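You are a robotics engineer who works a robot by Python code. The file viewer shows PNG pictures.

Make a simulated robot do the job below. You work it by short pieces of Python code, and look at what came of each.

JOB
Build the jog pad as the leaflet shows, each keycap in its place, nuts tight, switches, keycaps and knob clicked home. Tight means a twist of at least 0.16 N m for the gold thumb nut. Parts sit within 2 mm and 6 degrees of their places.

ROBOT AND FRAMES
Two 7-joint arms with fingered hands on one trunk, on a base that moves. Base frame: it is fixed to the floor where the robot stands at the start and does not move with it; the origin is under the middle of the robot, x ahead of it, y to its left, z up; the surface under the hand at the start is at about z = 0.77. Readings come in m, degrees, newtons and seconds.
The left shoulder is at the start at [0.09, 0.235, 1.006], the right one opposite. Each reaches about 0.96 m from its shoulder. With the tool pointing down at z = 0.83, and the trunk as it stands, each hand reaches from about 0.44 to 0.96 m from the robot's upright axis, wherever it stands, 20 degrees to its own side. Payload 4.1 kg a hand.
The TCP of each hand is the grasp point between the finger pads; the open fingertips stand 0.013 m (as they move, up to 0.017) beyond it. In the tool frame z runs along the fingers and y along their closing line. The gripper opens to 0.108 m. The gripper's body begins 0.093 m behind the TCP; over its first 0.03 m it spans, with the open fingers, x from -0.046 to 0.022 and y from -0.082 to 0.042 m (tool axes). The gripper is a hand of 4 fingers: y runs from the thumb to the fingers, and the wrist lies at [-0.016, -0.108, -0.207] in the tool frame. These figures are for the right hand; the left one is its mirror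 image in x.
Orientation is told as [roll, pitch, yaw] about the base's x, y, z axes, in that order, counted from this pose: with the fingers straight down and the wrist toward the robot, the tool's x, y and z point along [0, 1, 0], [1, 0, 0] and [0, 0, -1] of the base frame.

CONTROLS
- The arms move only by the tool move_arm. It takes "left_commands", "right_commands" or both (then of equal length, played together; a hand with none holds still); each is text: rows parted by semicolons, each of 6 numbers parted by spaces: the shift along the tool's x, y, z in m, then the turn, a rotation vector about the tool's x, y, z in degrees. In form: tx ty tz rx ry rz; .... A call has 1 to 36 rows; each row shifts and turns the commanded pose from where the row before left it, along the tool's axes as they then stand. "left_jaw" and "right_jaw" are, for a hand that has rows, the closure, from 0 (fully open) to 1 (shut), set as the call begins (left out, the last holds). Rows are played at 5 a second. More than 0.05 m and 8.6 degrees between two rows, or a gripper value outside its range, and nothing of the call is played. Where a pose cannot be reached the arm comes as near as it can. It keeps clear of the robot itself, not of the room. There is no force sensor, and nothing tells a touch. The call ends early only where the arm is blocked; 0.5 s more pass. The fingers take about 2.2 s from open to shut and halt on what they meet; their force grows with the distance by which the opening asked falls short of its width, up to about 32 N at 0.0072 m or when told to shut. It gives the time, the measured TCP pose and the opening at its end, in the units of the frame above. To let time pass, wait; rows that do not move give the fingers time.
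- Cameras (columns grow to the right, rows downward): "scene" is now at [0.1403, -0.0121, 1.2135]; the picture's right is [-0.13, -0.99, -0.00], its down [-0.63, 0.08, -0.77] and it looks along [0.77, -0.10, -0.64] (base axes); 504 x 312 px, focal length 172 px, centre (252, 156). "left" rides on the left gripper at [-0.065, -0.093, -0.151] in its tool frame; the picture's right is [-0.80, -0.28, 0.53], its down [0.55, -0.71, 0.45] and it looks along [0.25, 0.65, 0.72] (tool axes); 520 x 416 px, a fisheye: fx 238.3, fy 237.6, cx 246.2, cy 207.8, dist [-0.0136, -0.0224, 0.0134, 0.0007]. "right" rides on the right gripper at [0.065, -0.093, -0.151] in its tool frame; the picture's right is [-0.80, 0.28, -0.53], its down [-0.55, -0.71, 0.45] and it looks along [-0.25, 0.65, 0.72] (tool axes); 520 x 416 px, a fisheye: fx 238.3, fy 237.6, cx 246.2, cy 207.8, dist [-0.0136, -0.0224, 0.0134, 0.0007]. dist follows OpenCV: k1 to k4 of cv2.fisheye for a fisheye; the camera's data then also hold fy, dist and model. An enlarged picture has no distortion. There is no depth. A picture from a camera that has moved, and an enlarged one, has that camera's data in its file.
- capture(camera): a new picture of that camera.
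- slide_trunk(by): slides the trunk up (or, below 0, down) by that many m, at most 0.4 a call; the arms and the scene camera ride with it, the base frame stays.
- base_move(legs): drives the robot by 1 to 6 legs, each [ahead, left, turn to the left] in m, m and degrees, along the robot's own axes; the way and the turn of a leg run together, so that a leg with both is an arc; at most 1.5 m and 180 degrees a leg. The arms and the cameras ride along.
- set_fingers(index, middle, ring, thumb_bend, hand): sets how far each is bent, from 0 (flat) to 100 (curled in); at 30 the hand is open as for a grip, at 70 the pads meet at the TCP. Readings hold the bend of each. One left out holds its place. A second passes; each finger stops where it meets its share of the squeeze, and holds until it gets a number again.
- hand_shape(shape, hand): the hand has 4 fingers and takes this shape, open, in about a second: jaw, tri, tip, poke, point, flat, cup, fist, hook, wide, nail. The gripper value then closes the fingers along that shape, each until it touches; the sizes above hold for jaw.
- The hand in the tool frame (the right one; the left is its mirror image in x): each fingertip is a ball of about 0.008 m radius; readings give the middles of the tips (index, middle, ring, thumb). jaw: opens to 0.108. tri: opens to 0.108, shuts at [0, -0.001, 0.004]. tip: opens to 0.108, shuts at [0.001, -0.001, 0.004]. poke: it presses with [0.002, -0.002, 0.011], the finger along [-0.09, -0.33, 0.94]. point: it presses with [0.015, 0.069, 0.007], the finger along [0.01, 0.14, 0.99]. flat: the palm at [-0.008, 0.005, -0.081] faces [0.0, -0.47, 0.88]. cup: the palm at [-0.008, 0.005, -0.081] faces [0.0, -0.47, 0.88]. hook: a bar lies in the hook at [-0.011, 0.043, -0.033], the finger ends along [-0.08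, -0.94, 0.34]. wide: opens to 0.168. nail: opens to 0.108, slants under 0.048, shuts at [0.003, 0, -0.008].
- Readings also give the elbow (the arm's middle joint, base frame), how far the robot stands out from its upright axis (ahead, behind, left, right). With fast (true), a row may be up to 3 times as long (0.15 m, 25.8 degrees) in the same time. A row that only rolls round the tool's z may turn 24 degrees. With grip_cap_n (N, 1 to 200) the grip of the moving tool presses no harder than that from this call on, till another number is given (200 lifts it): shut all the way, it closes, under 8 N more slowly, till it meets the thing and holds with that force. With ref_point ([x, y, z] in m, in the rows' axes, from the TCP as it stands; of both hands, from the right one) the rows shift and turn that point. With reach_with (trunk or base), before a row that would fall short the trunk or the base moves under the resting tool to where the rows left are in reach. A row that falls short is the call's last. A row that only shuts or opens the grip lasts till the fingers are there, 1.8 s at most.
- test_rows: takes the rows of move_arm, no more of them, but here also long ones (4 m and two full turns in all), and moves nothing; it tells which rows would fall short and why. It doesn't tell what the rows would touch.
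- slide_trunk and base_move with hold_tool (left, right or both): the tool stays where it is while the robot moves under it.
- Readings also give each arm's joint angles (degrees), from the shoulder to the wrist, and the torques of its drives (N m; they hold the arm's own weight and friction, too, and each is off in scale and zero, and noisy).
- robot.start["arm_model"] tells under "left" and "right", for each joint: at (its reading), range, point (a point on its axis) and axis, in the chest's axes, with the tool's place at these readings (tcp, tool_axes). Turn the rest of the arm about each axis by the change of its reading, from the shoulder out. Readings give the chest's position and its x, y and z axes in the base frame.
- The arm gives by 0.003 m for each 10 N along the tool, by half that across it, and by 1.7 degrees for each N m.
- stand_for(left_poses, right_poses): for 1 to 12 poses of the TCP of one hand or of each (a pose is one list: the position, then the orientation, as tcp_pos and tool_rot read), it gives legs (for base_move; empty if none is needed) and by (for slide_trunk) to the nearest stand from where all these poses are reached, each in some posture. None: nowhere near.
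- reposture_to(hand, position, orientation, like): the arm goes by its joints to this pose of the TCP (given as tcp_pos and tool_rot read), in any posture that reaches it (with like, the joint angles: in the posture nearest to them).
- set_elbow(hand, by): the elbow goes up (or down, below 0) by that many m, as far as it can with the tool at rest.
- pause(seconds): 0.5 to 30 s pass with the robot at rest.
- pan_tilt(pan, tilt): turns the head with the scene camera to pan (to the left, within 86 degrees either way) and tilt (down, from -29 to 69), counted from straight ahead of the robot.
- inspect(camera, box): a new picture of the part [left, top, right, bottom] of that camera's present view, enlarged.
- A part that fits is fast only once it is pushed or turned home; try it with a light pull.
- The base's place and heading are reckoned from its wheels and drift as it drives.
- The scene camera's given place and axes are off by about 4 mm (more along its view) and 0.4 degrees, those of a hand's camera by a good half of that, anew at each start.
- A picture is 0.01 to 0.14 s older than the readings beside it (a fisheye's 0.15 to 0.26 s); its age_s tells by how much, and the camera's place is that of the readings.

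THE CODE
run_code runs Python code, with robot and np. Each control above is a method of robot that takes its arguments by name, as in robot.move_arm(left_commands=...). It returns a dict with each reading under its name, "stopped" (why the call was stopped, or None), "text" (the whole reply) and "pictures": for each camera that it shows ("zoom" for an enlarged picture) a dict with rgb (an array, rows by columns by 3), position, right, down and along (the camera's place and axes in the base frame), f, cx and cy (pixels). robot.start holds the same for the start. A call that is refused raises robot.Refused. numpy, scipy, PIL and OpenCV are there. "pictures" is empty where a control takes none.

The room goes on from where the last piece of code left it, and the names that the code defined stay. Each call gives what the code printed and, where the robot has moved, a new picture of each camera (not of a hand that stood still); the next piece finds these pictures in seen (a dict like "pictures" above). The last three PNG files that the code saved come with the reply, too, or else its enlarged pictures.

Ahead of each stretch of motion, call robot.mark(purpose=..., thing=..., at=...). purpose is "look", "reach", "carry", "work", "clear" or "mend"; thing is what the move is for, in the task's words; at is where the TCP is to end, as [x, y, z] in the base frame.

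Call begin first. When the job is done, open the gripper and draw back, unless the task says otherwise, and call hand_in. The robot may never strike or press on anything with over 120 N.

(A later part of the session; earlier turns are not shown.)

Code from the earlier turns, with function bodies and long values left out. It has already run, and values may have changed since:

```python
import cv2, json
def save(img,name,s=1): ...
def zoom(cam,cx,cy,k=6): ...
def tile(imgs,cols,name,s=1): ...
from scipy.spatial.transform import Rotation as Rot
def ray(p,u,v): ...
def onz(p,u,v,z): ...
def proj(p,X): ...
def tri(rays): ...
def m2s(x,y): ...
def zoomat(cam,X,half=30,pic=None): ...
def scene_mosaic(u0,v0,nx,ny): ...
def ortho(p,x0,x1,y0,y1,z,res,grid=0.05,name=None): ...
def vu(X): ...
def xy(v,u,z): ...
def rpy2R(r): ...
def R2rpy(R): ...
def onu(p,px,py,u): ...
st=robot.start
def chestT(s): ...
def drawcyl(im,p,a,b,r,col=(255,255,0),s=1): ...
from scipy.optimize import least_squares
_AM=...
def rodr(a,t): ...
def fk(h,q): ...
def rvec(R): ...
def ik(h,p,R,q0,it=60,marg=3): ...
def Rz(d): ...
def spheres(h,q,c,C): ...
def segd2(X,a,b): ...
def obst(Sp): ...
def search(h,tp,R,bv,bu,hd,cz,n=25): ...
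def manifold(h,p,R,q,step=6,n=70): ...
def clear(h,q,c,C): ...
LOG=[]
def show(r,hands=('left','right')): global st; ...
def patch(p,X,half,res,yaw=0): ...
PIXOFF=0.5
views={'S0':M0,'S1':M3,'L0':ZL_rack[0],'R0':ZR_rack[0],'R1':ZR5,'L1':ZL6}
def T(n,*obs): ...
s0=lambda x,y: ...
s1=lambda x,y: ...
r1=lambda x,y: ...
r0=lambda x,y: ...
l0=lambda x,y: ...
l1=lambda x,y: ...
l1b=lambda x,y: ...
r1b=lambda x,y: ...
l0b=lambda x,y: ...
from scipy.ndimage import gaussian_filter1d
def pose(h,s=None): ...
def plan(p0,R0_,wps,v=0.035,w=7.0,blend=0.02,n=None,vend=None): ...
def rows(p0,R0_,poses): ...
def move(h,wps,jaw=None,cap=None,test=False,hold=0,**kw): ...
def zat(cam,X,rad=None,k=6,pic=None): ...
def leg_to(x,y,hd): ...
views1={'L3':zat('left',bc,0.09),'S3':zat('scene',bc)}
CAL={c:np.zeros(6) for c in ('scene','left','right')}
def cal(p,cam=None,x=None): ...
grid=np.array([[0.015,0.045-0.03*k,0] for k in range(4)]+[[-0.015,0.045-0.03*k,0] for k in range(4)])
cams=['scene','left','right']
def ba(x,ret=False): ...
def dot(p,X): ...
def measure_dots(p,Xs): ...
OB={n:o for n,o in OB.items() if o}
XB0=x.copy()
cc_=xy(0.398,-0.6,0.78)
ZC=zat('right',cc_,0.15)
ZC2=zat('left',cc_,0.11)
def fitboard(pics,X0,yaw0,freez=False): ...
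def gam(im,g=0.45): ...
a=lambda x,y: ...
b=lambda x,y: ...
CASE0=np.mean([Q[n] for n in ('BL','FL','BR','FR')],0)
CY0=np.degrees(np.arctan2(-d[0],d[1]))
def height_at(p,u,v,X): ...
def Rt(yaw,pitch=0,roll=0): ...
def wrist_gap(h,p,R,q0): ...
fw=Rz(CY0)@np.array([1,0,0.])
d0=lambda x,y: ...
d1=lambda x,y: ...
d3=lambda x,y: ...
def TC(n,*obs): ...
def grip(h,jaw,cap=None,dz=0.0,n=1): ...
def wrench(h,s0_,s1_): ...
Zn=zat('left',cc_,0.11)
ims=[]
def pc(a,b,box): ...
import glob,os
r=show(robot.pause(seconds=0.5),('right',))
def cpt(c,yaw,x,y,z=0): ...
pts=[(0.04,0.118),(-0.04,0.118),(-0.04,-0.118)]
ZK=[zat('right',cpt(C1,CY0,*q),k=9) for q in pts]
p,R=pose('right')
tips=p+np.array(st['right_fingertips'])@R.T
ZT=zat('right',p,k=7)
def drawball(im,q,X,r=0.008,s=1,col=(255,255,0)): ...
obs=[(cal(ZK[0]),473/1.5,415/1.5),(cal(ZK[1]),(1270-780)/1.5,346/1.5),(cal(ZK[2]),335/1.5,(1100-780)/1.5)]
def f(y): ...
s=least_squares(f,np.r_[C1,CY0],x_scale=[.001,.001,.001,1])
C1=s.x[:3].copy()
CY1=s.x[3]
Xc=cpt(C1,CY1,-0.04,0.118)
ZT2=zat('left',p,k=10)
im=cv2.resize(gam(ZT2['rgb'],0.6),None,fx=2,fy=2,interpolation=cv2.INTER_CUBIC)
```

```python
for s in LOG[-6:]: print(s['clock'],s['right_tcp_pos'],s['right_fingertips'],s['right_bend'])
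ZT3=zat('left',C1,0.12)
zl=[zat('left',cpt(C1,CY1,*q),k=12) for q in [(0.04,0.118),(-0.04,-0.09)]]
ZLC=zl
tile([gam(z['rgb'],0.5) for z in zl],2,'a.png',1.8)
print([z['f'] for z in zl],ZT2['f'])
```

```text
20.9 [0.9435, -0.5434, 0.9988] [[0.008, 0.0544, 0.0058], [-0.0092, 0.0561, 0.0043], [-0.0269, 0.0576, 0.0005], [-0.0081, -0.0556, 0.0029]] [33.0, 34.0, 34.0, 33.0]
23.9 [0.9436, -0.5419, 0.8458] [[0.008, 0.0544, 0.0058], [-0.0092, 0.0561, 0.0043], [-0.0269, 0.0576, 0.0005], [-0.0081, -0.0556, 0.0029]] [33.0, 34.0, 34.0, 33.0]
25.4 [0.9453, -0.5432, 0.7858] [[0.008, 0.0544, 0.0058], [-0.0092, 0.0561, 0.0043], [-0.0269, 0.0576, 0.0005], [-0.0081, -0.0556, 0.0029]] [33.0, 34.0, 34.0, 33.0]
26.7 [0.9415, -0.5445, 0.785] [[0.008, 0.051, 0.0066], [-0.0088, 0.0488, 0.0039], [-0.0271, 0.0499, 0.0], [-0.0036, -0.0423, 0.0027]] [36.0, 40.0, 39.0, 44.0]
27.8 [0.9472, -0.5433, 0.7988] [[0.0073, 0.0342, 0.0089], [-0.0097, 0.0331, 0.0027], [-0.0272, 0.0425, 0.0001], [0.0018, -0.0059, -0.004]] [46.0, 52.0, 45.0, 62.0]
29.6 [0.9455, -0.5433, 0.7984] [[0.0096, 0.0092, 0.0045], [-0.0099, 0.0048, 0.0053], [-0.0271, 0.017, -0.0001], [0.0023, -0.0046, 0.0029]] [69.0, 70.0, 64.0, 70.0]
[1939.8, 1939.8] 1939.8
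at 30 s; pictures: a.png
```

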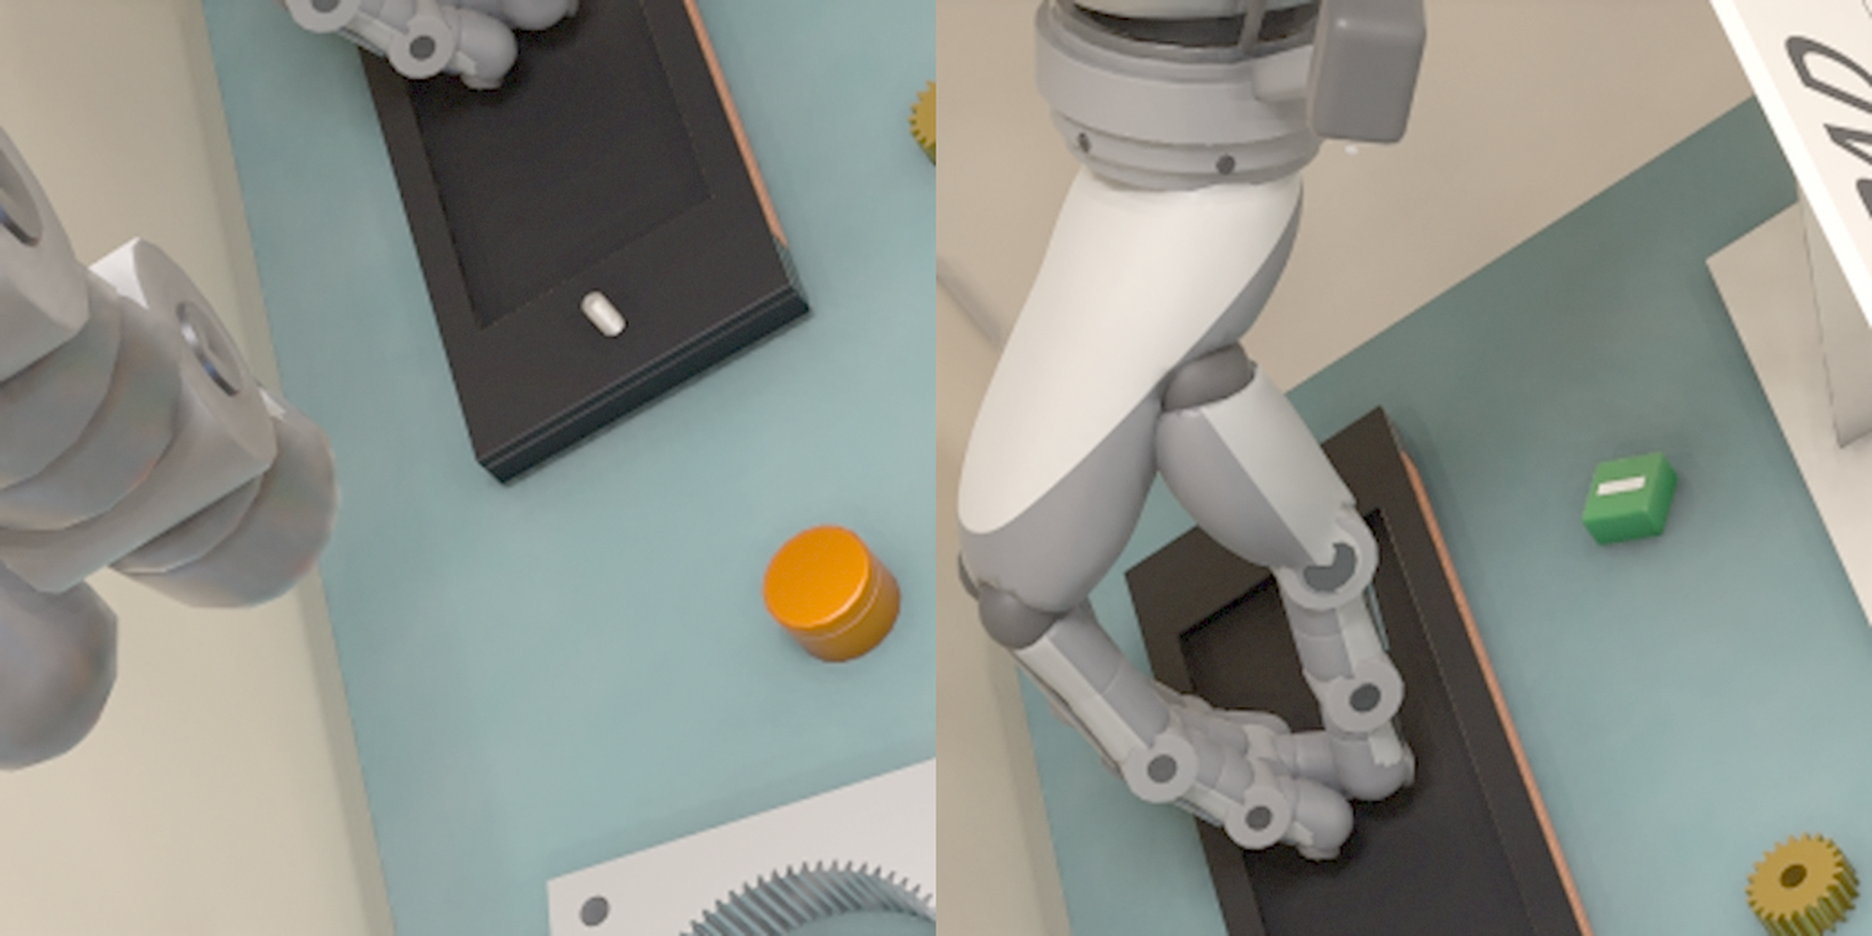

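```python
class BA:
    def __init__(s): s.var={};s.obs=[];s.pri={};s.views={}
    def v(s,n,x0,sig=None):
        if n not in s.var: s.var[n]=np.array(x0,float)
        if sig is not None: s.pri[n]=(np.array(x0,float),np.array(sig,float))
    def add(s,view,pic,uv,fn,sig=0.0002,noise=True):
        p={k:pic[k] for k in pic if k not in('rgb','st')}
        if noise: s.v('e_'+view,np.zeros(6),[0.0005]*3+[np.radians(0.06)]*3)
        s.obs.append((view if noise else None,p,np.atleast_2d(uv).astype(float),fn,sig))
    def res(s,V,rep=False):
        out=[]
        for view,p,uv,fn,sig in s.obs:
            q=cal(p,x=V['c_'+p['cam']]+(V['e_'+view] if view else 0));X=np.atleast_2d(fn(V))
            d=(proj(q,X)-uv)/p['f']*((X-q['position'])@q['along'])[:,None];out.append(d.ravel()/sig)
            if rep: print(view,p['cam'],np.round(d.ravel()[:8]*1000,2),np.round(V['e_'+view][:3]*1000,1) if view else '',np.round(np.degrees(V['e_'+view][3:]),2) if view else '')
        for n,(m,sg) in s.pri.items(): out.append((V[n]-m)/sg)
        return np.concatenate(out)
    def solve(s):
        ns=list(s.var);ix=np.cumsum([0]+[len(s.var[n]) for n in ns]);un=lambda x:{n:x[a:b] for n,a,b in zip(ns,ix[:-1],ix[1:])}
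        r=least_squares(lambda x:s.res(un(x)),np.concatenate([s.var[n] for n in ns]),x_scale='jac',loss='soft_l1',f_scale=2,max_nfev=25)
        s.var=un(r.x);s.sd=un(np.sqrt(np.diag(np.linalg.pinv(r.jac.T@r.jac))))
        for c_ in cams:
            x=s.var['c_'+c_];CAL[c_]=x.copy();print(c_,np.round(x[:3]*1000,1),np.round(np.degrees(x[3:]),2),'sd',np.round(s.sd['c_'+c_][:3]*1000,1),np.round(np.degrees(s.sd['c_'+c_][3:]),2))
B=BA()
for c_,s_ in zip(cams,(1,0.55,0.55)): B.v('c_'+c_,np.zeros(6),s_*np.array([0.003,0.003,0.005]+[np.radians(0.3)]*3))
B.v('bd0',np.r_[XB0[18:20],XB0[21]]);B.v('bd1',np.r_[XB0[18:20]+[0.0025,-0.002],XB0[21]]);B.v('bdz',[0.786])
def bdfn(n,ks): return lambda V:(np.r_[V[n][:2],V['bdz']]+grid@Rz(V[n][2]).T)[ks]
for n,ob in OB.items():
    if n!='L1': B.add(n,views[n],list(ob.values()),bdfn('bd0',list(ob)))
G=np.r_[B.var['bd1'][:2],0.786]+grid@Rz(4.0).T
for n,p in views1.items():
    ob=measure_dots(cal(p),G);B.add(n,p,list(ob.values()),bdfn('bd1',list(ob)))
zb=zat('left',G.mean(0),0.09);ob=measure_dots(cal(zb),G);B.add('L4',zb,list(ob.values()),bdfn('bd1',list(ob)))
zb=zat('scene',G.mean(0));ob=measure_dots(cal(zb),G);B.add('S4',zb,list(ob.values()),bdfn('bd1',list(ob)))
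B.v('case0',np.r_[CASE0[:2],CY0]);B.v('case1',np.r_[C1[:2],CY1]);B.v('casez',[0.783])
CO=dict(BL=(0.04,0.118),FL=(-0.04,0.118),BR=(0.04,-0.118),FR=(-0.04,-0.118))
def cfn(n,ks): return lambda V:np.array([cpt(np.r_[V[n][:2],V['casez']],V[n][2],*CO[k]) for k in ks])
B.add('R3',ZC,np.array([(362,116),(222,292),(825,359),(755,540)])/1.75,cfn('case0',list(CO)),0.0004)
B.add('L3',ZC2,(np.array([(1320,891),(1624,724),(1130,266),(1378,103)])-[910,0])/1.75,cfn('case0',list(CO)),0.0005)
for z,(q,u,v),k in zip(ZK,obs,['BL','FL','FR']): B.add('R4',z,(u,v),cfn('case1',[k]),0.0002)
B.add('L4',ZLC[0],np.array([(477,461),(793,286)])/1.8,cfn('case1',['BL','FL']),0.0005)
B.add('L4',ZLC[1],(np.array([(1124,574),(1382,405)])-[936,0])/1.8,cfn('case1',['BR','FR']),0.0005)
tp_=tips.copy()
B.add('R4',ZT,(np.array([(1103,1008),(1117,1203)])-780)/1.5,lambda V,t=tp_:t[[0,3]],0.001,noise=False)
B.solve();B.res(B.var,True)
for n in ('bd0','bd1','bdz','case0','case1','casez'): print(n,B.var[n],B.sd[n])
```

```text
scene [ 0.8  1.8 -6.6] [-0.21 -0.18 -0.49] sd [1.7 1.7 1.4] [0.11 0.11 0.09]
left [-0.7  2.   2.4] [ 0.03 -0.07  0.07] sd [1.1 1.1 1.1] [0.09 0.09 0.1 ]
right [-0.6  0.1 -0.5] [-0.    0.07 -0.09] sd [0.7 0.7 1.4] [0.09 0.09 0.08]
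S0 scene [-0.06 -0.01 -0.03  0.03  0.   -0.    0.02 -0.01] [ 0.1  0.  -0.1] [-0.01  0.02 -0.  ]
S1 scene [-0.04 -0.01 -0.06 -0.01 -0.02  0.01  0.02 -0.05] [-0. -0. -0.] [-0.   -0.01 -0.  ]
L0 left [-0.03  0.03  0.03 -0.02] [-0.   0.1 -0. ] [-0.  0.  0.]
R0 right [ 0.04 -0.02 -0.   -0.01  0.01  0.02  0.    0.04] [-0.  -0.7 -0.1] [ 0.05 -0.01  0.07]
R1 right [-0.02  0.02 -0.02  0.01 -0.02 -0.   -0.01  0.01] [-0.2  0.4 -0.2] [-0.06 -0.07 -0.05]
L2 left [-0.06 -0.07 -0.03 -0.05  0.02 -0.02  0.08  0.01] [-0.1 -0.   0.2] [ 0.01 -0.01  0.02]
R2 right [ 0.    0.05 -0.03  0.02  0.    0.01  0.01 -0.  ] [0.1 0.  0.3] [ 0.01  0.04 -0.01]
S2 scene [ 0.    0.02 -0.05 -0.05 -0.    0.   -0.02  0.04] [ 0.   0.1 -0. ] [-0.01  0.   -0.01]
L3 left [-0.05 -0.04 -0.01 -0.02  0.01  0.01  0.05  0.03] [0.2 0.1 0.5] [0.01 0.03 0.02]
S3 scene [-0.   -0.01  0.01  0.   -0.1   0.01 -0.09 -0.  ] [-0.  -0.   0.1] [ 0.01 -0.01  0.  ]
L4 left [ 0.03  0.01  0.03  0.02 -0.01  0.01 -0.03  0.  ] [-0.1  0.  -0.6] [-0.01 -0.03 -0.04]
S4 scene [-0.03  0.02 -0.05  0.   -0.01 -0.01 -0.03  0.03] [-0.1  0.   0. ] [-0.   -0.01  0.  ]
R3 right [ 0.06 -0.31  0.    0.04  0.12 -0.    0.13  0.08] [ 0.5 -0.3  0.1] [ 0.03  0.08 -0.  ]
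L3 left [ 0.32  0.96  0.12 -0.39  0.04 -0.07  0.07 -0.12] [0.2 0.1 0.5] [0.01 0.03 0.02]
R4 right [0.   0.07] [-0.3  0.5 -0.1] [-0.02 -0.02 -0.01]
R4 right [-0.05  0.01] [-0.3  0.5 -0.1] [-0.02 -0.02 -0.01]
R4 right [-0.01 -0.01] [-0.3  0.5 -0.1] [-0.02 -0.02 -0.01]
L4 left [-0.07  0.52 -0.28 -0.05] [-0.1  0.  -0.6] [-0.01 -0.03 -0.04]
L4 left [-0.14 -0.28 -0.07 -0.12] [-0.1  0.  -0.6] [-0.01 -0.03 -0.04]
None right [-1.04  0.65  0.21 -0.6 ]  
bd0 [ 0.5873 -0.0926  4.0977] [0.0007 0.0006 0.0933]
bd1 [ 0.5895 -0.095   4.0451] [0.0007 0.0007 0.0953]
bdz [0.786] [0.0012]
case0 [ 0.9461 -0.5516  8.4708] [0.001  0.0009 0.1149]
case1 [ 0.9516 -0.5506  8.0691] [0.001  0.0008 0.1064]
casez [0.7831] [0.0014]
at 30 s; pictures: 202_zoom.png, 204_zoom.png
```

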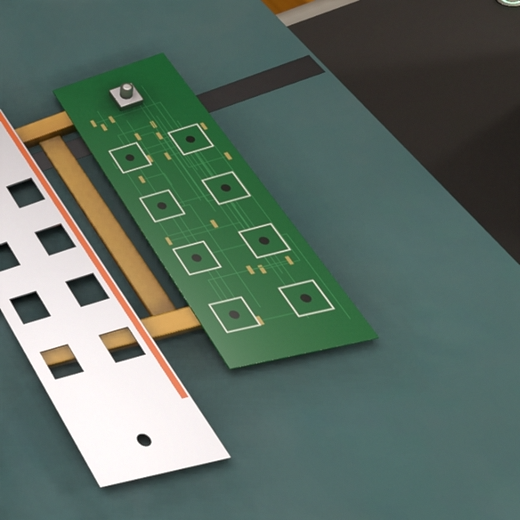

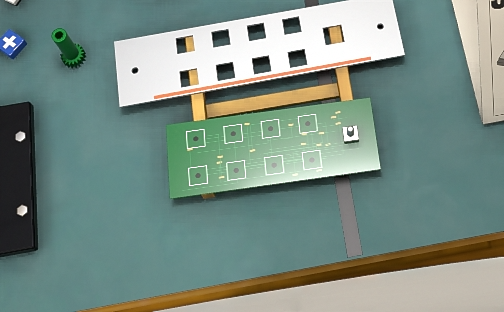

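```python
CMD={h:pose(h) for h in ('left','right')}
def sync(h): CMD[h]=pose(h)
def move(h,wps,jaw=None,cap=None,test=False,hold=0,free=True,pre=0,**kw):
    p0,R0_=CMD[h];ps=plan(p0,R0_,wps,**kw);ps=[(p0,R0_)]*pre+ps+[ps[-1]]*hold;a={h+'_commands':rows(p0,R0_,ps)}
    if test: r=robot.test_rows(**a);print(len(ps),r['text'].split('\n')[0]);return r
    if jaw is not None:a[h+'_jaw']=jaw
    if cap is not None:a['grip_cap_n']=cap
    r=show(robot.move_arm(**a),(h,));p,R=pose(h);CMD[h]=ps[-1]
    print('  rows',len(ps),'err mm',np.round((p-ps[-1][0])*1000,1),'deg',np.round(Rot.from_matrix(R@ps[-1][1].T).as_rotvec(degrees=True),2),r[h+'_bend'])
    if free or r['stopped']: sync(h)
    return r
def grip(h,jaw,cap=None,n=1):
    a={h+'_commands':'; '.join(['0 0 0 0 0 0']*n),h+'_jaw':jaw}
    if cap is not None:a['grip_cap_n']=cap
    r=show(robot.move_arm(**a),(h,));print('  ',r[h+'_bend'],r[h+'_fingertips']);return r
def tipsw(h):
    p,R=pose(h);return p+np.array(st[h+'_fingertips'])@R.T
C1=np.r_[B.var['case1'][:2],0.7831];CY1=B.var['case1'][2]
gp=C1+Rt(CY1)@np.array([0.007,0,0])
robot.mark(purpose='mend',thing='jog pad case',at=[gp[0],gp[1],0.784])
r=move('right',[(np.r_[gp[:2],0.806],Rt(CY1,2,11))],jaw=0.12,n=2,hold=9)
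print(r['right_fingertips'],tipsw('right'))
```

```text
t 31.9 stopped None base [0.2288, -0.1753, 5.5] chest [0.2363, -0.1697, 1.3936]
right [0.9516, -0.5433, 0.806] vu [ 0.4063 -0.5878  0.806 ] [10.9, 2.1, 8.4] w 0.0951 q [62.2, 13.0, 121.2, 39.0, -38.5, -52.8, -72.8]
  rows 11 err mm [1.  0.3 0. ] deg [-0.11  0.08  0.33] [35.0, 35.0, 35.0, 35.0]
[[0.0096, 0.055, 0.0051], [-0.0086, 0.0552, 0.0046], [-0.0274, 0.0547, 0.0007], [-0.0068, -0.0549, 0.0024]] [[ 1.0043 -0.525   0.8008]
 [ 1.0071 -0.5428  0.7978]
 [ 1.0094 -0.5618  0.7981]
 [ 0.8981 -0.5575  0.8044]]
at 32 s; pictures: scene, right
```

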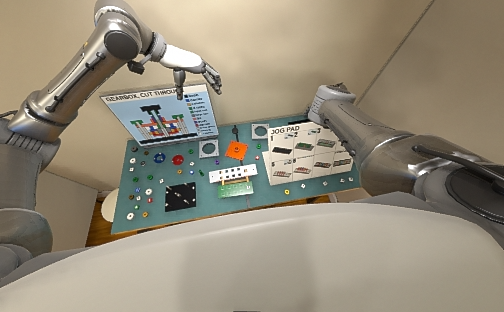

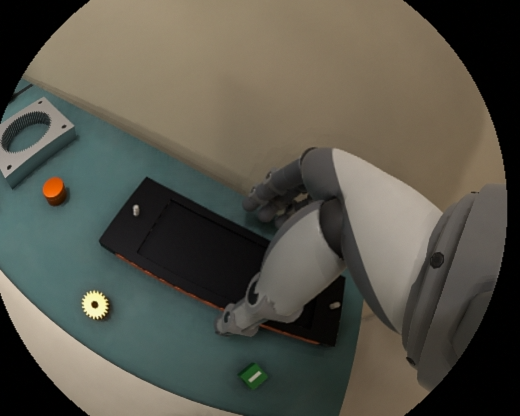

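```python
s_free=st
r=move('right',[(np.r_[gp[:2]-[0.0005,0],0.7825],Rt(CY1,-1.3,10))],n=4,free=False)
print(r['right_fingertips'],tipsw('right'),wrench('right',s_free,st)[2])
p,R=pose('right');print(wrist_gap('right',p,R,np.array(st['right_joint angles'])))
ZD=[zat('right',tipsw('right')[3],k=8),zat('right',tipsw('right')[0],k=8),zat('left',C1,k=10)]
tile([gam(z['rgb'],0.6) for z in ZD],3,'a.png',1.2)
```

```text
t 33.2 stopped None base [0.2288, -0.1753, 5.5] chest [0.236, -0.1696, 1.3936]
right [0.9516, -0.5433, 0.7845] vu [ 0.4063 -0.5878  0.7845] [10.0, -1.4, 8.0] w 0.095 q [59.6, 13.5, 122.4, 37.0, -32.4, -49.9, -78.6]
  rows 4 err mm [1.5 0.3 2. ] deg [ 0.01 -0.1  -0.07] [35.0, 35.0, 35.0, 35.0]
[[0.0096, 0.055, 0.0051], [-0.0086, 0.0552, 0.0046], [-0.0274, 0.0547, 0.0007], [-0.0068, -0.0549, 0.0024]] [[ 1.0047 -0.5254  0.7825]
 [ 1.0075 -0.5432  0.7798]
 [ 1.0096 -0.5623  0.7804]
 [ 0.8982 -0.5571  0.7796]] [ 1.1115 -0.2509 -3.2546]
(np.float64(0.026725712362817906), np.float64(0.02978514395844909), array([ 59.1124,  14.0387, 121.8664,  35.0276, -32.9915, -49.0006, -77.2718]))
at 33 s; pictures: scene, right, a.png
```

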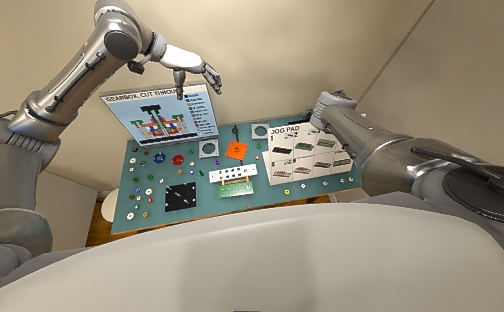

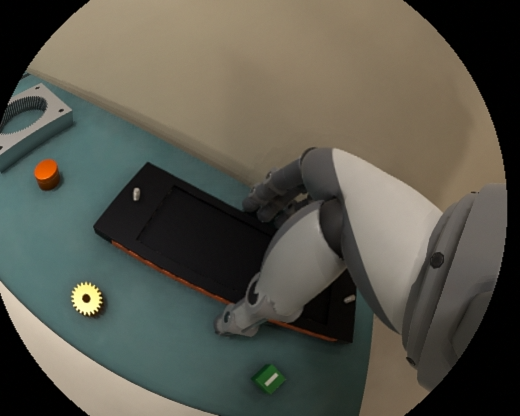

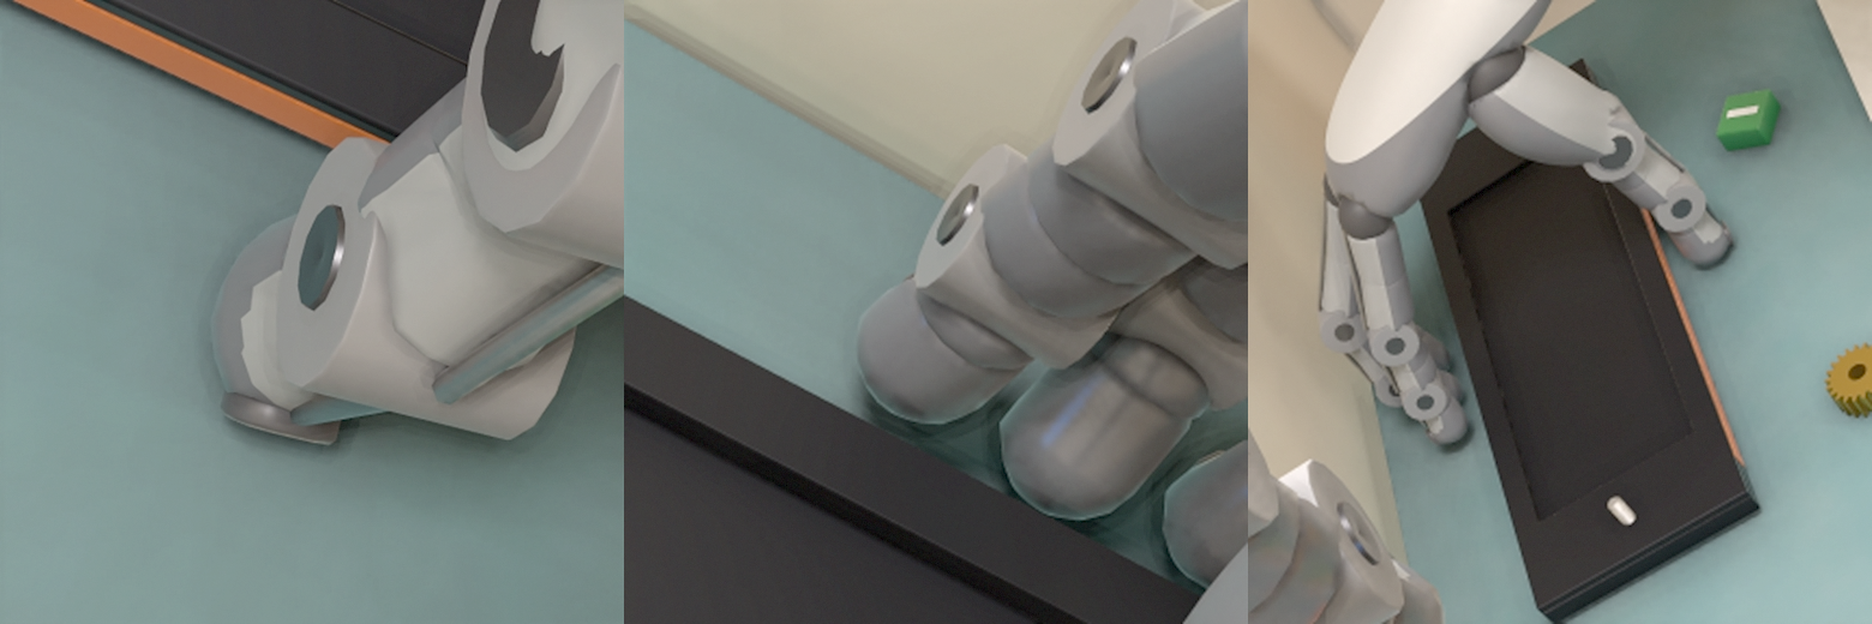

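```python
s_touch=st
r=grip('right',1.0,cap=22,n=3)
print(tipsw('right'),wrench('right',s_touch,st)[2])
ZD=[zat('right',tipsw('right')[3],k=8),zat('right',tipsw('right')[0],k=8),zat('left',C1,k=10)]
tile([gam(z['rgb'],0.6) for z in ZD],3,'a.png',1.2)
```

```text
t 34.3 stopped None base [0.2288, -0.1753, 5.5] chest [0.2358, -0.1695, 1.3936]
right [0.9516, -0.5434, 0.7849] vu [ 0.4063 -0.5879  0.7849] [10.0, -1.4, 8.0] w 0.0756 q [59.7, 13.5, 122.4, 37.1, -32.4, -49.9, -78.7]
   [41.0, 41.0, 41.0, 43.0] [[0.0099, 0.0467, 0.0041], [-0.0098, 0.0465, 0.0045], [-0.0262, 0.0471, 0.0009], [-0.0048, -0.0471, 0.0018]]
[[ 0.9964 -0.5265  0.7837]
 [ 0.999  -0.5457  0.7799]
 [ 1.0019 -0.5622  0.7806]
 [ 0.9056 -0.5543  0.7811]] [-0.3967 -0.1477 -1.3534]
at 34 s; pictures: scene, right, a.png
```

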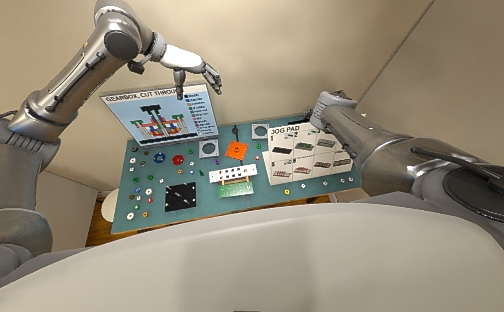

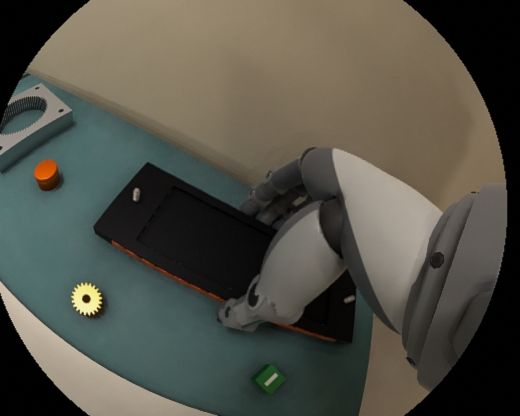

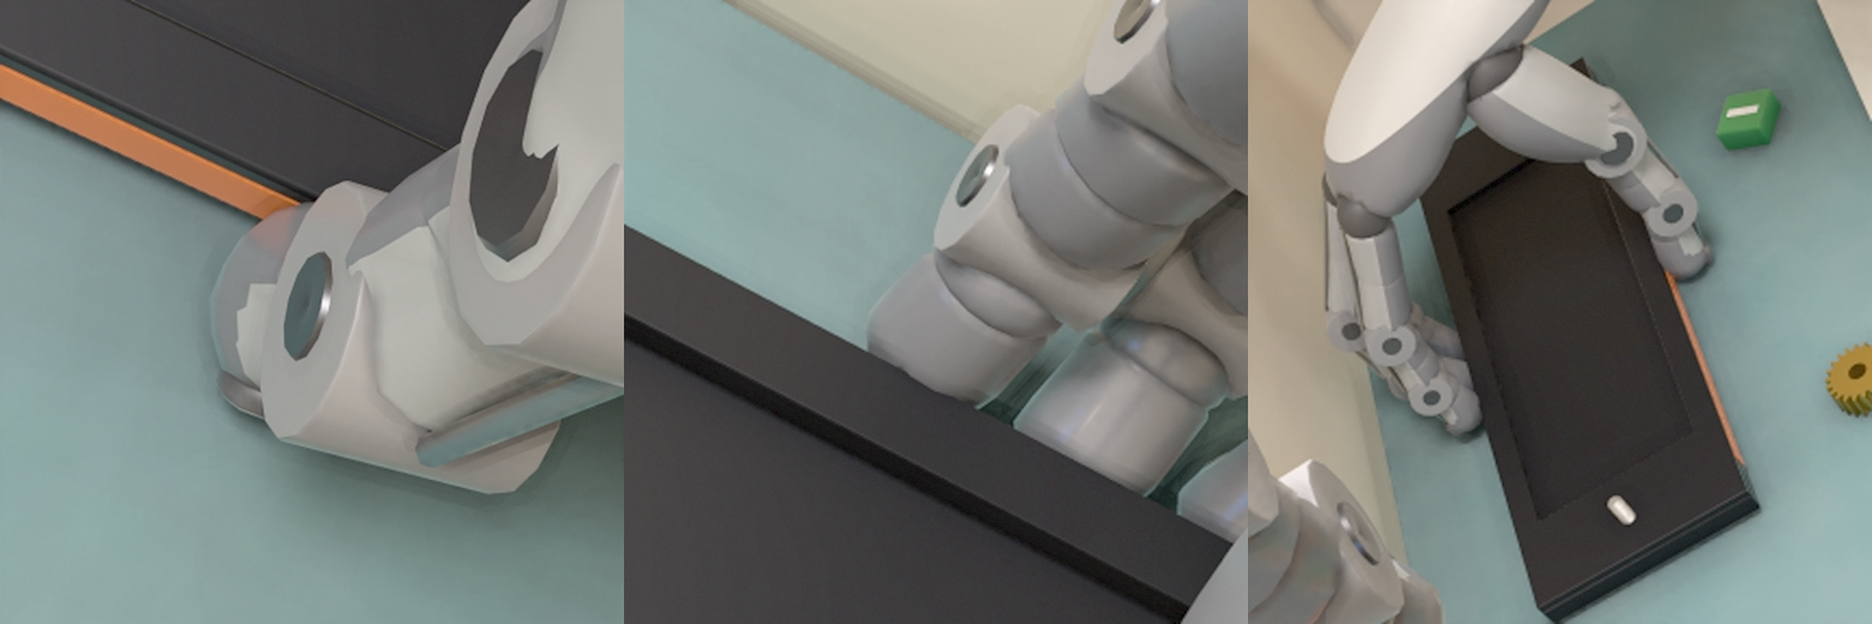

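```python
r=move('right',[(np.r_[CMD['right'][0][:2],0.7815],Rt(CY1,-2.1,6))],n=2,pre=2,hold=1,free=False,cap=2)
print(r['right_fingertips'],tipsw('right'))
r=grip('right',1.0,cap=25,n=2)
print(tipsw('right'),wrench('right',s_touch,st)[2])
ZD=[zat('right',tipsw('right')[3],k=8),zat('right',tipsw('right')[0],k=8),zat('left',C1,k=10)]
tile([gam(z['rgb'],0.6) for z in ZD],3,'a.png',1.2)
```

```text
t 35.8 stopped None base [0.2289, -0.1753, 5.5] chest [0.2359, -0.1692, 1.3937]
right [0.9516, -0.5432, 0.785] vu [ 0.4063 -0.5877  0.785 ] [6.2, -1.9, 7.9] w 0.0783 q [60.9, 10.7, 122.1, 41.7, -31.2, -48.1, -82.0]
  rows 5 err mm [1.5 0.4 3.5] deg [ 0.17  0.23 -0.16] [41.0, 41.0, 41.0, 41.0]
[[0.0099, 0.0467, 0.0041], [-0.0098, 0.0465, 0.0045], [-0.0277, 0.0473, -0.0004], [-0.0056, -0.0462, 0.0029]] [[ 0.9965 -0.5266  0.7835]
 [ 0.9991 -0.546   0.781 ]
 [ 1.0023 -0.564   0.784 ]
 [ 0.9067 -0.5547  0.78  ]]
t 36.7 stopped None base [0.2288, -0.1753, 5.5] chest [0.2358, -0.1692, 1.3936]
right [0.9513, -0.5434, 0.7848] vu [ 0.406  -0.5878  0.7848] [6.1, -1.8, 7.9] w 0.0735 q [60.9, 10.7, 122.0, 41.6, -31.4, -48.0, -81.9]
   [42.0, 41.0, 41.0, 45.0] [[0.0098, 0.0452, 0.0034], [-0.0101, 0.0457, 0.004], [-0.0275, 0.0471, 0.0011], [-0.0051, -0.0439, 0.003]]
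[[ 0.9947 -0.5272  0.7839]
 [ 0.998  -0.5466  0.7812]
 [ 1.0018 -0.5639  0.7823]
 [ 0.9086 -0.5541  0.7799]] [-2.0278  0.3133 -1.3858]
at 37 s; pictures: scene, right, a.png
```

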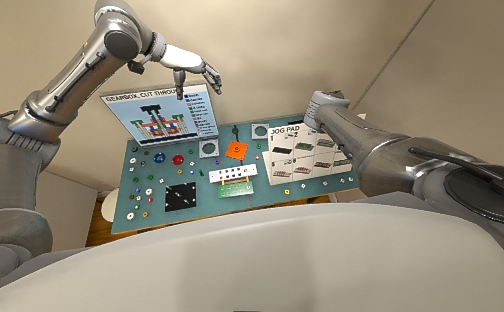

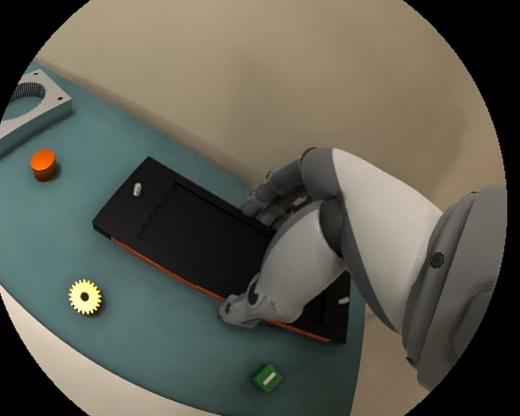

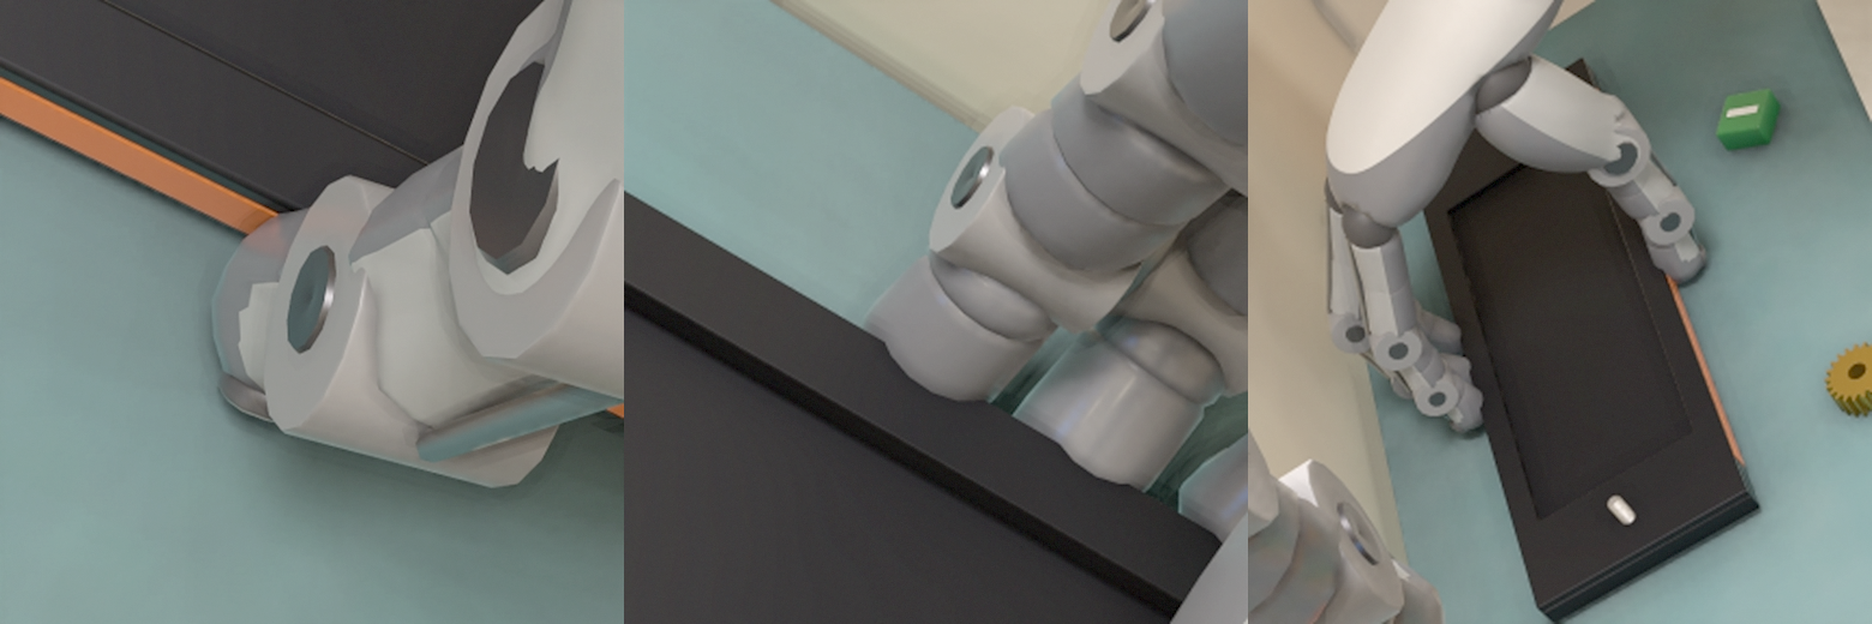

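```python
r=move('right',[(np.r_[CMD['right'][0][:2],0.7812],Rt(CY1,-1.3,6.5))],n=1,pre=2,hold=1,free=False,cap=2)
print(r['right_fingertips'],tipsw('right'))
r=grip('right',1.0,cap=16,n=2)
print(r['right_fingertips'],tipsw('right'))
tw=tipsw('right')
if tw[1,2]<0.7808 and tw[3,2]<0.7812:
    robot.mark(purpose='carry',thing='jog pad case',at=list(xy(0.021,-0.115,0.785)))
    r=move('right',[(CMD['right'][0]+[0,0,0.014],None)],n=4,hold=3)
    print(r['right_fingertips'],wrench('right',s_free,st)[2])
ZD=[zat('right',tipsw('right')[3],k=8),zat('right',tipsw('right')[0],k=8),zat('left',C1,k=10)]
tile([gam(z['rgb'],0.6) for z in ZD],3,'a.png',1.2)
```

```text
t 38.0 stopped None base [0.2288, -0.1753, 5.5] chest [0.2358, -0.1692, 1.3937]
right [0.952, -0.5433, 0.7841] vu [ 0.4067 -0.5878  0.7841] [6.6, -1.3, 7.9] w 0.0744 q [60.6, 11.2, 121.7, 40.3, -32.1, -47.9, -80.5]
  rows 4 err mm [1.9 0.3 2.9] deg [ 0.1   0.01 -0.17] [41.0, 41.0, 41.0, 43.0]
[[0.0093, 0.0469, 0.0038], [-0.0102, 0.0465, 0.0044], [-0.0275, 0.0471, 0.0011], [-0.0047, -0.0455, 0.0026]] [[ 0.9972 -0.5273  0.7825]
 [ 0.9995 -0.5464  0.7796]
 [ 1.0025 -0.5637  0.7809]
 [ 0.9076 -0.5539  0.7799]]
t 38.9 stopped None base [0.2288, -0.1753, 5.5] chest [0.2358, -0.1692, 1.3936]
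right [0.952, -0.5432, 0.7843] vu [ 0.4067 -0.5877  0.7843] [6.5, -1.3, 7.9] w 0.0733 q [60.6, 11.2, 121.7, 40.3, -32.0, -48.0, -80.6]
   [42.0, 42.0, 42.0, 44.0] [[0.0079, 0.046, 0.0044], [-0.0103, 0.0457, 0.0038], [-0.0275, 0.0468, 0.0005], [-0.0052, -0.0459, 0.0029]]
[[0.0079, 0.046, 0.0044], [-0.0103, 0.0457, 0.0038], [-0.0275, 0.0468, 0.0005], [-0.0052, -0.0459, 0.0029]] [[ 0.9965 -0.5286  0.7819]
 [ 0.9987 -0.5466  0.7804]
 [ 1.0022 -0.5638  0.7818]
 [ 0.9073 -0.5543  0.7798]]
t 40.8 stopped None base [0.2288, -0.1753, 5.5] chest [0.2348, -0.1703, 1.3938]
right [0.9475, -0.5461, 0.7953] vu [ 0.4019 -0.5901  0.7953] [6.4, -0.9, 7.8] w 0.0456 q [62.1, 10.2, 121.6, 44.2, -32.5, -50.1, -80.8]
  rows 7 err mm [-2.6 -2.5  0.1] deg [-0.15  0.38 -0.27] [57.0, 51.0, 50.0, 53.0]
[[0.0084, 0.0253, 0.0037], [-0.0106, 0.0333, 0.0035], [-0.0271, 0.035, 0.0], [-0.002, -0.0294, 0.0021]] [ 6.5745  2.0902 -0.42  ]
at 42 s; pictures: scene, right, a.png
```

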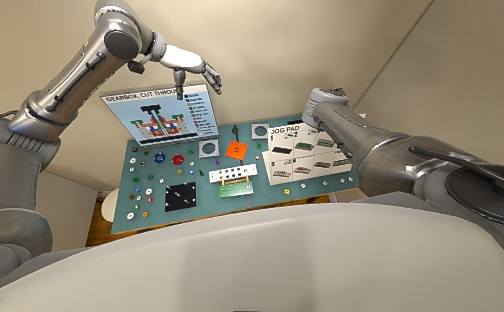

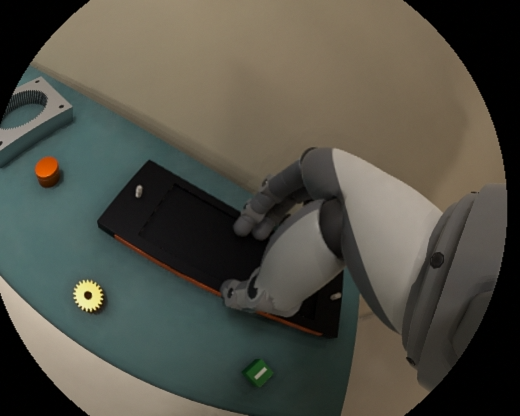

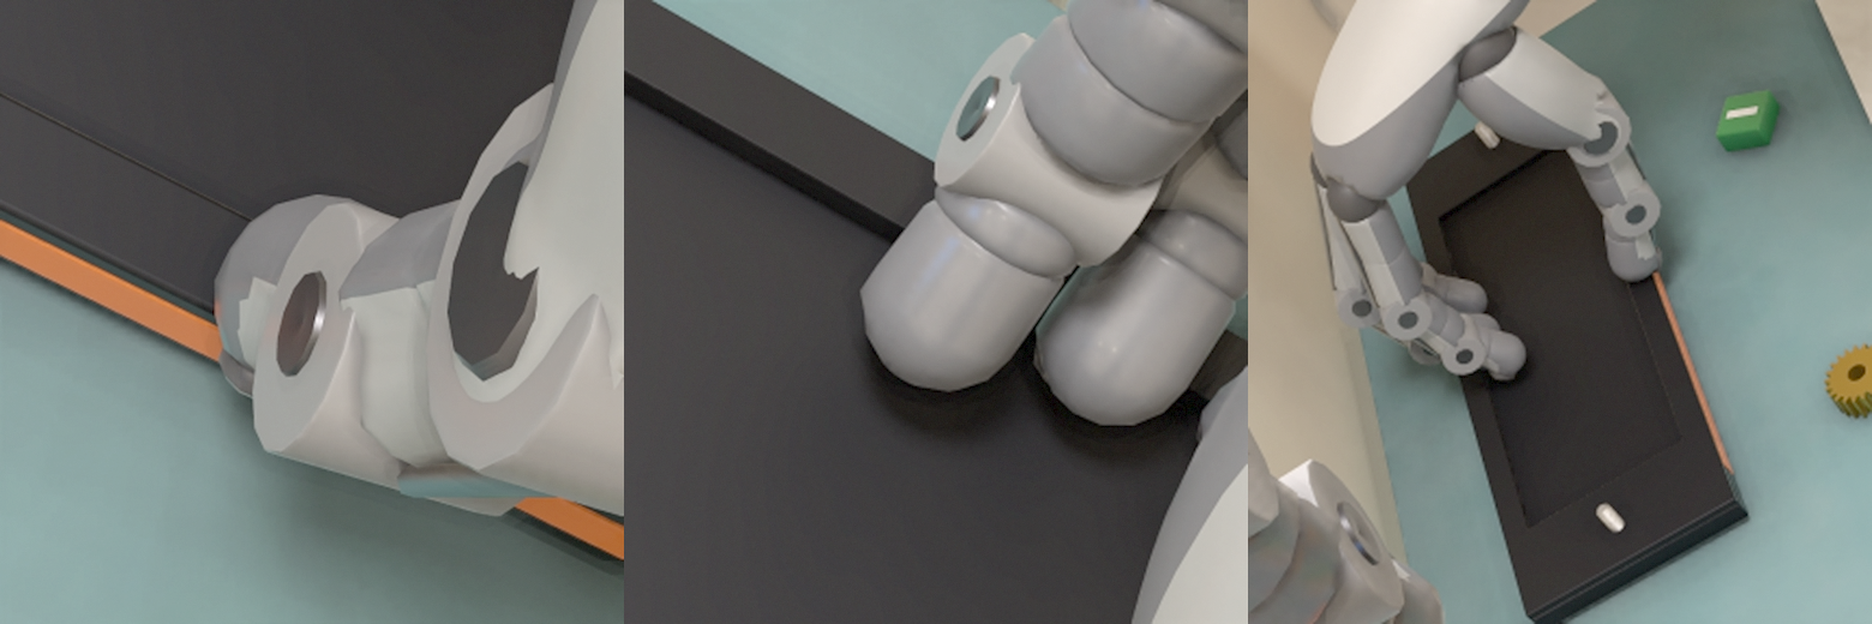

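```python
robot.mark(purpose='clear',thing='jog pad case',at=[0.95,-0.545,0.84])
p,R=CMD['right']
r=move('right',[(p+[0.002,0,0.02],Rt(CY1,3,6)),(p+[0.002,0,0.05],Rt(CY1,6,6))],jaw=0.5,n=5,pre=1)
for s in LOG: print(s['clock'],s['right_joint angles'],s['right_tcp_pos'],s['right_tool_rot'],s['chest position'][2])
```

```text
t 44.0 stopped None base [0.2288, -0.1753, 5.5] chest [0.2368, -0.17, 1.3924]
right [0.9521, -0.5442, 0.8466] vu [ 0.4067 -0.5887  0.8466] [6.1, 5.6, 7.9] w 0.0541 q [68.2, 8.1, 119.8, 49.6, -44.6, -54.5, -71.1]
  rows 6 err mm [2.6 1.9 1.3] deg [ 0.15 -0.38 -0.18] [50.0, 50.0, 50.0, 50.0]
5.2 [38.7, 81.8, 7.7, 134.6, 87.2, -103.9, 54.1] [0.4877, -0.3824, 1.4102] [0.1, 0.2, 0.1] 1.3912
9.1 [38.4, 81.7, 7.9, 134.7, 87.0, -103.8, 54.1] [0.4877, -0.3841, 1.4119] [0.1, 0.1, 0.1] 1.3909
10.4 [38.4, 81.7, 7.9, 134.7, 87.0, -103.8, 54.1] [0.4878, -0.3841, 1.4119] [0.1, 0.1, 0.1] 1.3909
15.6 [109.4, 12.6, 135.8, 88.9, -67.7, -60.2, -92.5] [0.6527, -0.4454, 1.1408] [-0.1, 0.0, 2.6] 1.3911
18.3 [109.3, 12.6, 135.8, 88.9, -67.6, -60.3, -92.6] [0.9227, -0.5526, 1.1399] [-0.1, 0.1, 8.2] 1.3913
20.3 [94.3, 10.4, 138.2, 78.5, -55.2, -55.3, -94.5] [0.9434, -0.5432, 0.9988] [-0.1, 0.1, 8.2] 1.3866
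20.9 [94.3, 10.4, 138.2, 78.5, -55.3, -55.3, -94.5] [0.9435, -0.5434, 0.9988] [-0.1, 0.1, 8.2] 1.3867
23.9 [70.2, 12.3, 129.4, 48.1, -50.3, -55.3, -74.4] [0.9436, -0.5419, 0.8458] [10.1, 5.9, 8.8] 1.3927
25.4 [60.3, 13.2, 123.0, 38.1, -35.0, -51.0, -77.9] [0.9453, -0.5432, 0.7858] [10.2, 0.2, 8.8] 1.3946
26.7 [60.3, 13.2, 123.2, 38.5, -34.8, -51.1, -78.3] [0.9415, -0.5445, 0.785] [10.1, 0.1, 8.7] 1.3942
27.8 [61.9, 12.3, 121.9, 40.0, -37.3, -51.9, -75.0] [0.9472, -0.5433, 0.7988] [9.9, 1.5, 8.3] 1.3942
29.6 [62.0, 12.2, 121.9, 40.3, -37.4, -52.1, -75.0] [0.9455, -0.5433, 0.7984] [10.0, 1.8, 8.3] 1.3936
31.9 [62.2, 13.0, 121.2, 39.0, -38.5, -52.8, -72.8] [0.9516, -0.5433, 0.806] [10.9, 2.1, 8.4] 1.3936
33.2 [59.6, 13.5, 122.4, 37.0, -32.4, -49.9, -78.6] [0.9516, -0.5433, 0.7845] [10.0, -1.4, 8.0] 1.3936
34.3 [59.7, 13.5, 122.4, 37.1, -32.4, -49.9, -78.7] [0.9516, -0.5434, 0.7849] [10.0, -1.4, 8.0] 1.3936
35.8 [60.9, 10.7, 122.1, 41.7, -31.2, -48.1, -82.0] [0.9516, -0.5432, 0.785] [6.2, -1.9, 7.9] 1.3937
36.7 [60.9, 10.7, 122.0, 41.6, -31.4, -48.0, -81.9] [0.9513, -0.5434, 0.7848] [6.1, -1.8, 7.9] 1.3936
38.0 [60.6, 11.2, 121.7, 40.3, -32.1, -47.9, -80.5] [0.952, -0.5433, 0.7841] [6.6, -1.3, 7.9] 1.3937
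38.9 [60.6, 11.2, 121.7, 40.3, -32.0, -48.0, -80.6] [0.952, -0.5432, 0.7843] [6.5, -1.3, 7.9] 1.3936
40.8 [62.1, 10.2, 121.6, 44.2, -32.5, -50.1, -80.8] [0.9475, -0.5461, 0.7953] [6.4, -0.9, 7.8] 1.3938
44.0 [68.2, 8.1, 119.8, 49.6, -44.6, -54.5, -71.1] [0.9521, -0.5442, 0.8466] [6.1, 5.6, 7.9] 1.3924
at 44 s; pictures: scene, right
```

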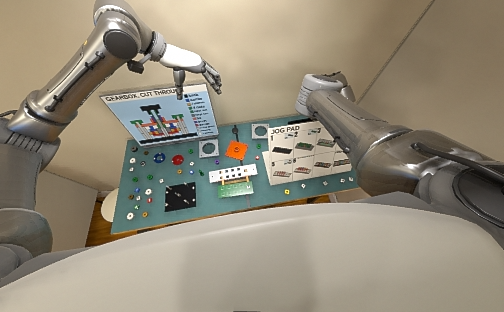

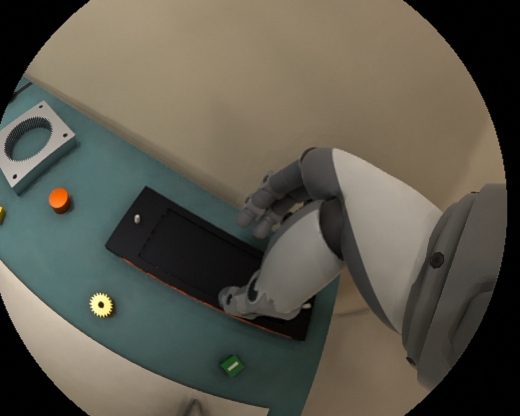

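```python
def edgefit(p,X0,yaw0,segs,z,polar=None,rng_=0.003,step=0.004,dbg=None):
    """refine a planar outline (segments in its own x,y) by edges in picture p; gives list of (point on model, normal, measured offset)"""
    out=[];g=cv2.GaussianBlur(np.log(p['rgb'].astype(np.float32)+12),(0,0),0.8);Rm=Rz(yaw0)
    for (a,b) in segs:
        a=np.r_[a,0];b=np.r_[b,0];L=np.linalg.norm(b-a);t=(b-a)/L;n=np.array([t[1],-t[0],0]);s=np.arange(-rng_,rng_,0.00005)
        for k in np.arange(step/2,L,step):
            m=a+t*k;P=np.r_[X0[:2],z]+(m+s[:,None,None]*n+np.linspace(-step/2.5,step/2.5,7)[None,:,None]*t)@Rm.T
            uv=(proj(p,P.reshape(-1,3))-PIXOFF).astype(np.float32).reshape(len(s),7,2)
            if uv.min()<2 or uv[...,0].max()>g.shape[1]-3 or uv[...,1].max()>g.shape[0]-3: continue
            pr=cv2.remap(g,uv[...,0],uv[...,1],cv2.INTER_LINEAR).mean(1);d=np.linalg.norm(gaussian_filter1d(pr,2,axis=0,order=1),axis=1)
            i=np.argmax(d[3:-3])+3;out.append((m,n,s[i],d[i]))
    return out
def track(h,q,p0,R0_,poses,c,C,W=np.ones(7)):
    out=[];q=np.array(q,float);rg=_AM[h][5]
    for p,R in poses:
        pt=C.T@(p-c);Rt_=C.T@R
        for _ in range(12):
            pp,RR,P,A=fk(h,q);e=np.r_[pt-pp,0.3*rvec(Rt_@RR.T)]
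            if np.linalg.norm(e)<2e-4:break
            J=np.vstack([np.cross(A,pp-P).T,0.3*A.T])
            for _ in range(2):
                Ji=(J/W).T;dq=np.degrees(Ji@np.linalg.solve(J@Ji+1e-5*np.eye(6),e))
                bad=((q<=rg[:,0]+1.01)&(dq<0))|((q>=rg[:,1]-1.01)&(dq>0))
                if not bad.any():break
                J[:,bad]=0
            dq*=min(1,8/max(1e-9,np.abs(dq).max()));q=np.clip(q+dq,rg[:,0]+1,rg[:,1]-1)
        out.append((q.copy(),np.linalg.norm(e)))
    return out
def fkw(h,s):
    c,C=chestT(s);p,R,_,_=fk(h,s[h+'_joint angles']);return C@p+c,C@R
S_={s['clock']:s for s in LOG}
segsL=[('right',S_[18.3],S_[20.3]),('right',S_[20.9],S_[23.9]),('right',S_[23.9],S_[25.4]),('right',S_[40.8],S_[44.0]),('left',S_[5.2],S_[9.1])]
for h,a_,b_ in segsL:
    p0,R0_=fkw(h,a_);p1,R1_=fkw(h,b_);c,C=chestT(b_)
    o=track(h,a_[h+'_joint angles'],p0,R0_,plan(p0,R0_,[(p1,R1_)],n=15),c,C)
    print(h,np.round(o[-1][0]),b_[h+'_joint angles'],a_[h+'_joint angles'])
ZK=[zat('right',cpt(C1+fw*0.003,CY1,*q),k=9) for q in pts]
tile([gam(z['rgb'],0.5) for z in ZK],3,'a.png',1.2)
```

```text
right [ 95.  12. 141.  78. -57. -53. -96.] [94.3, 10.4, 138.2, 78.5, -55.2, -55.3, -94.5] [109.3, 12.6, 135.8, 88.9, -67.6, -60.3, -92.6]
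right [ 73.  16. 141.  47. -59. -51. -78.] [70.2, 12.3, 129.4, 48.1, -50.3, -55.3, -74.4] [94.3, 10.4, 138.2, 78.5, -55.3, -55.3, -94.5]
right [ 62.  15. 132.  37. -42. -49. -81.] [60.3, 13.2, 123.0, 38.1, -35.0, -51.0, -77.9] [70.2, 12.3, 129.4, 48.1, -50.3, -55.3, -74.4]
right [ 68.   8. 119.  50. -44. -55. -71.] [68.2, 8.1, 119.8, 49.6, -44.6, -54.5, -71.1] [62.1, 10.2, 121.6, 44.2, -32.5, -50.1, -80.8]
left [ 48.  39. -29. 119.  79. -88.  -9.] [52.7, 45.6, -37.1, 119.7, 82.8, -78.7, -7.3] [68.7, 43.2, -26.9, 115.0, 55.1, -115.7, 59.0]
at 44 s; pictures: a.png
```

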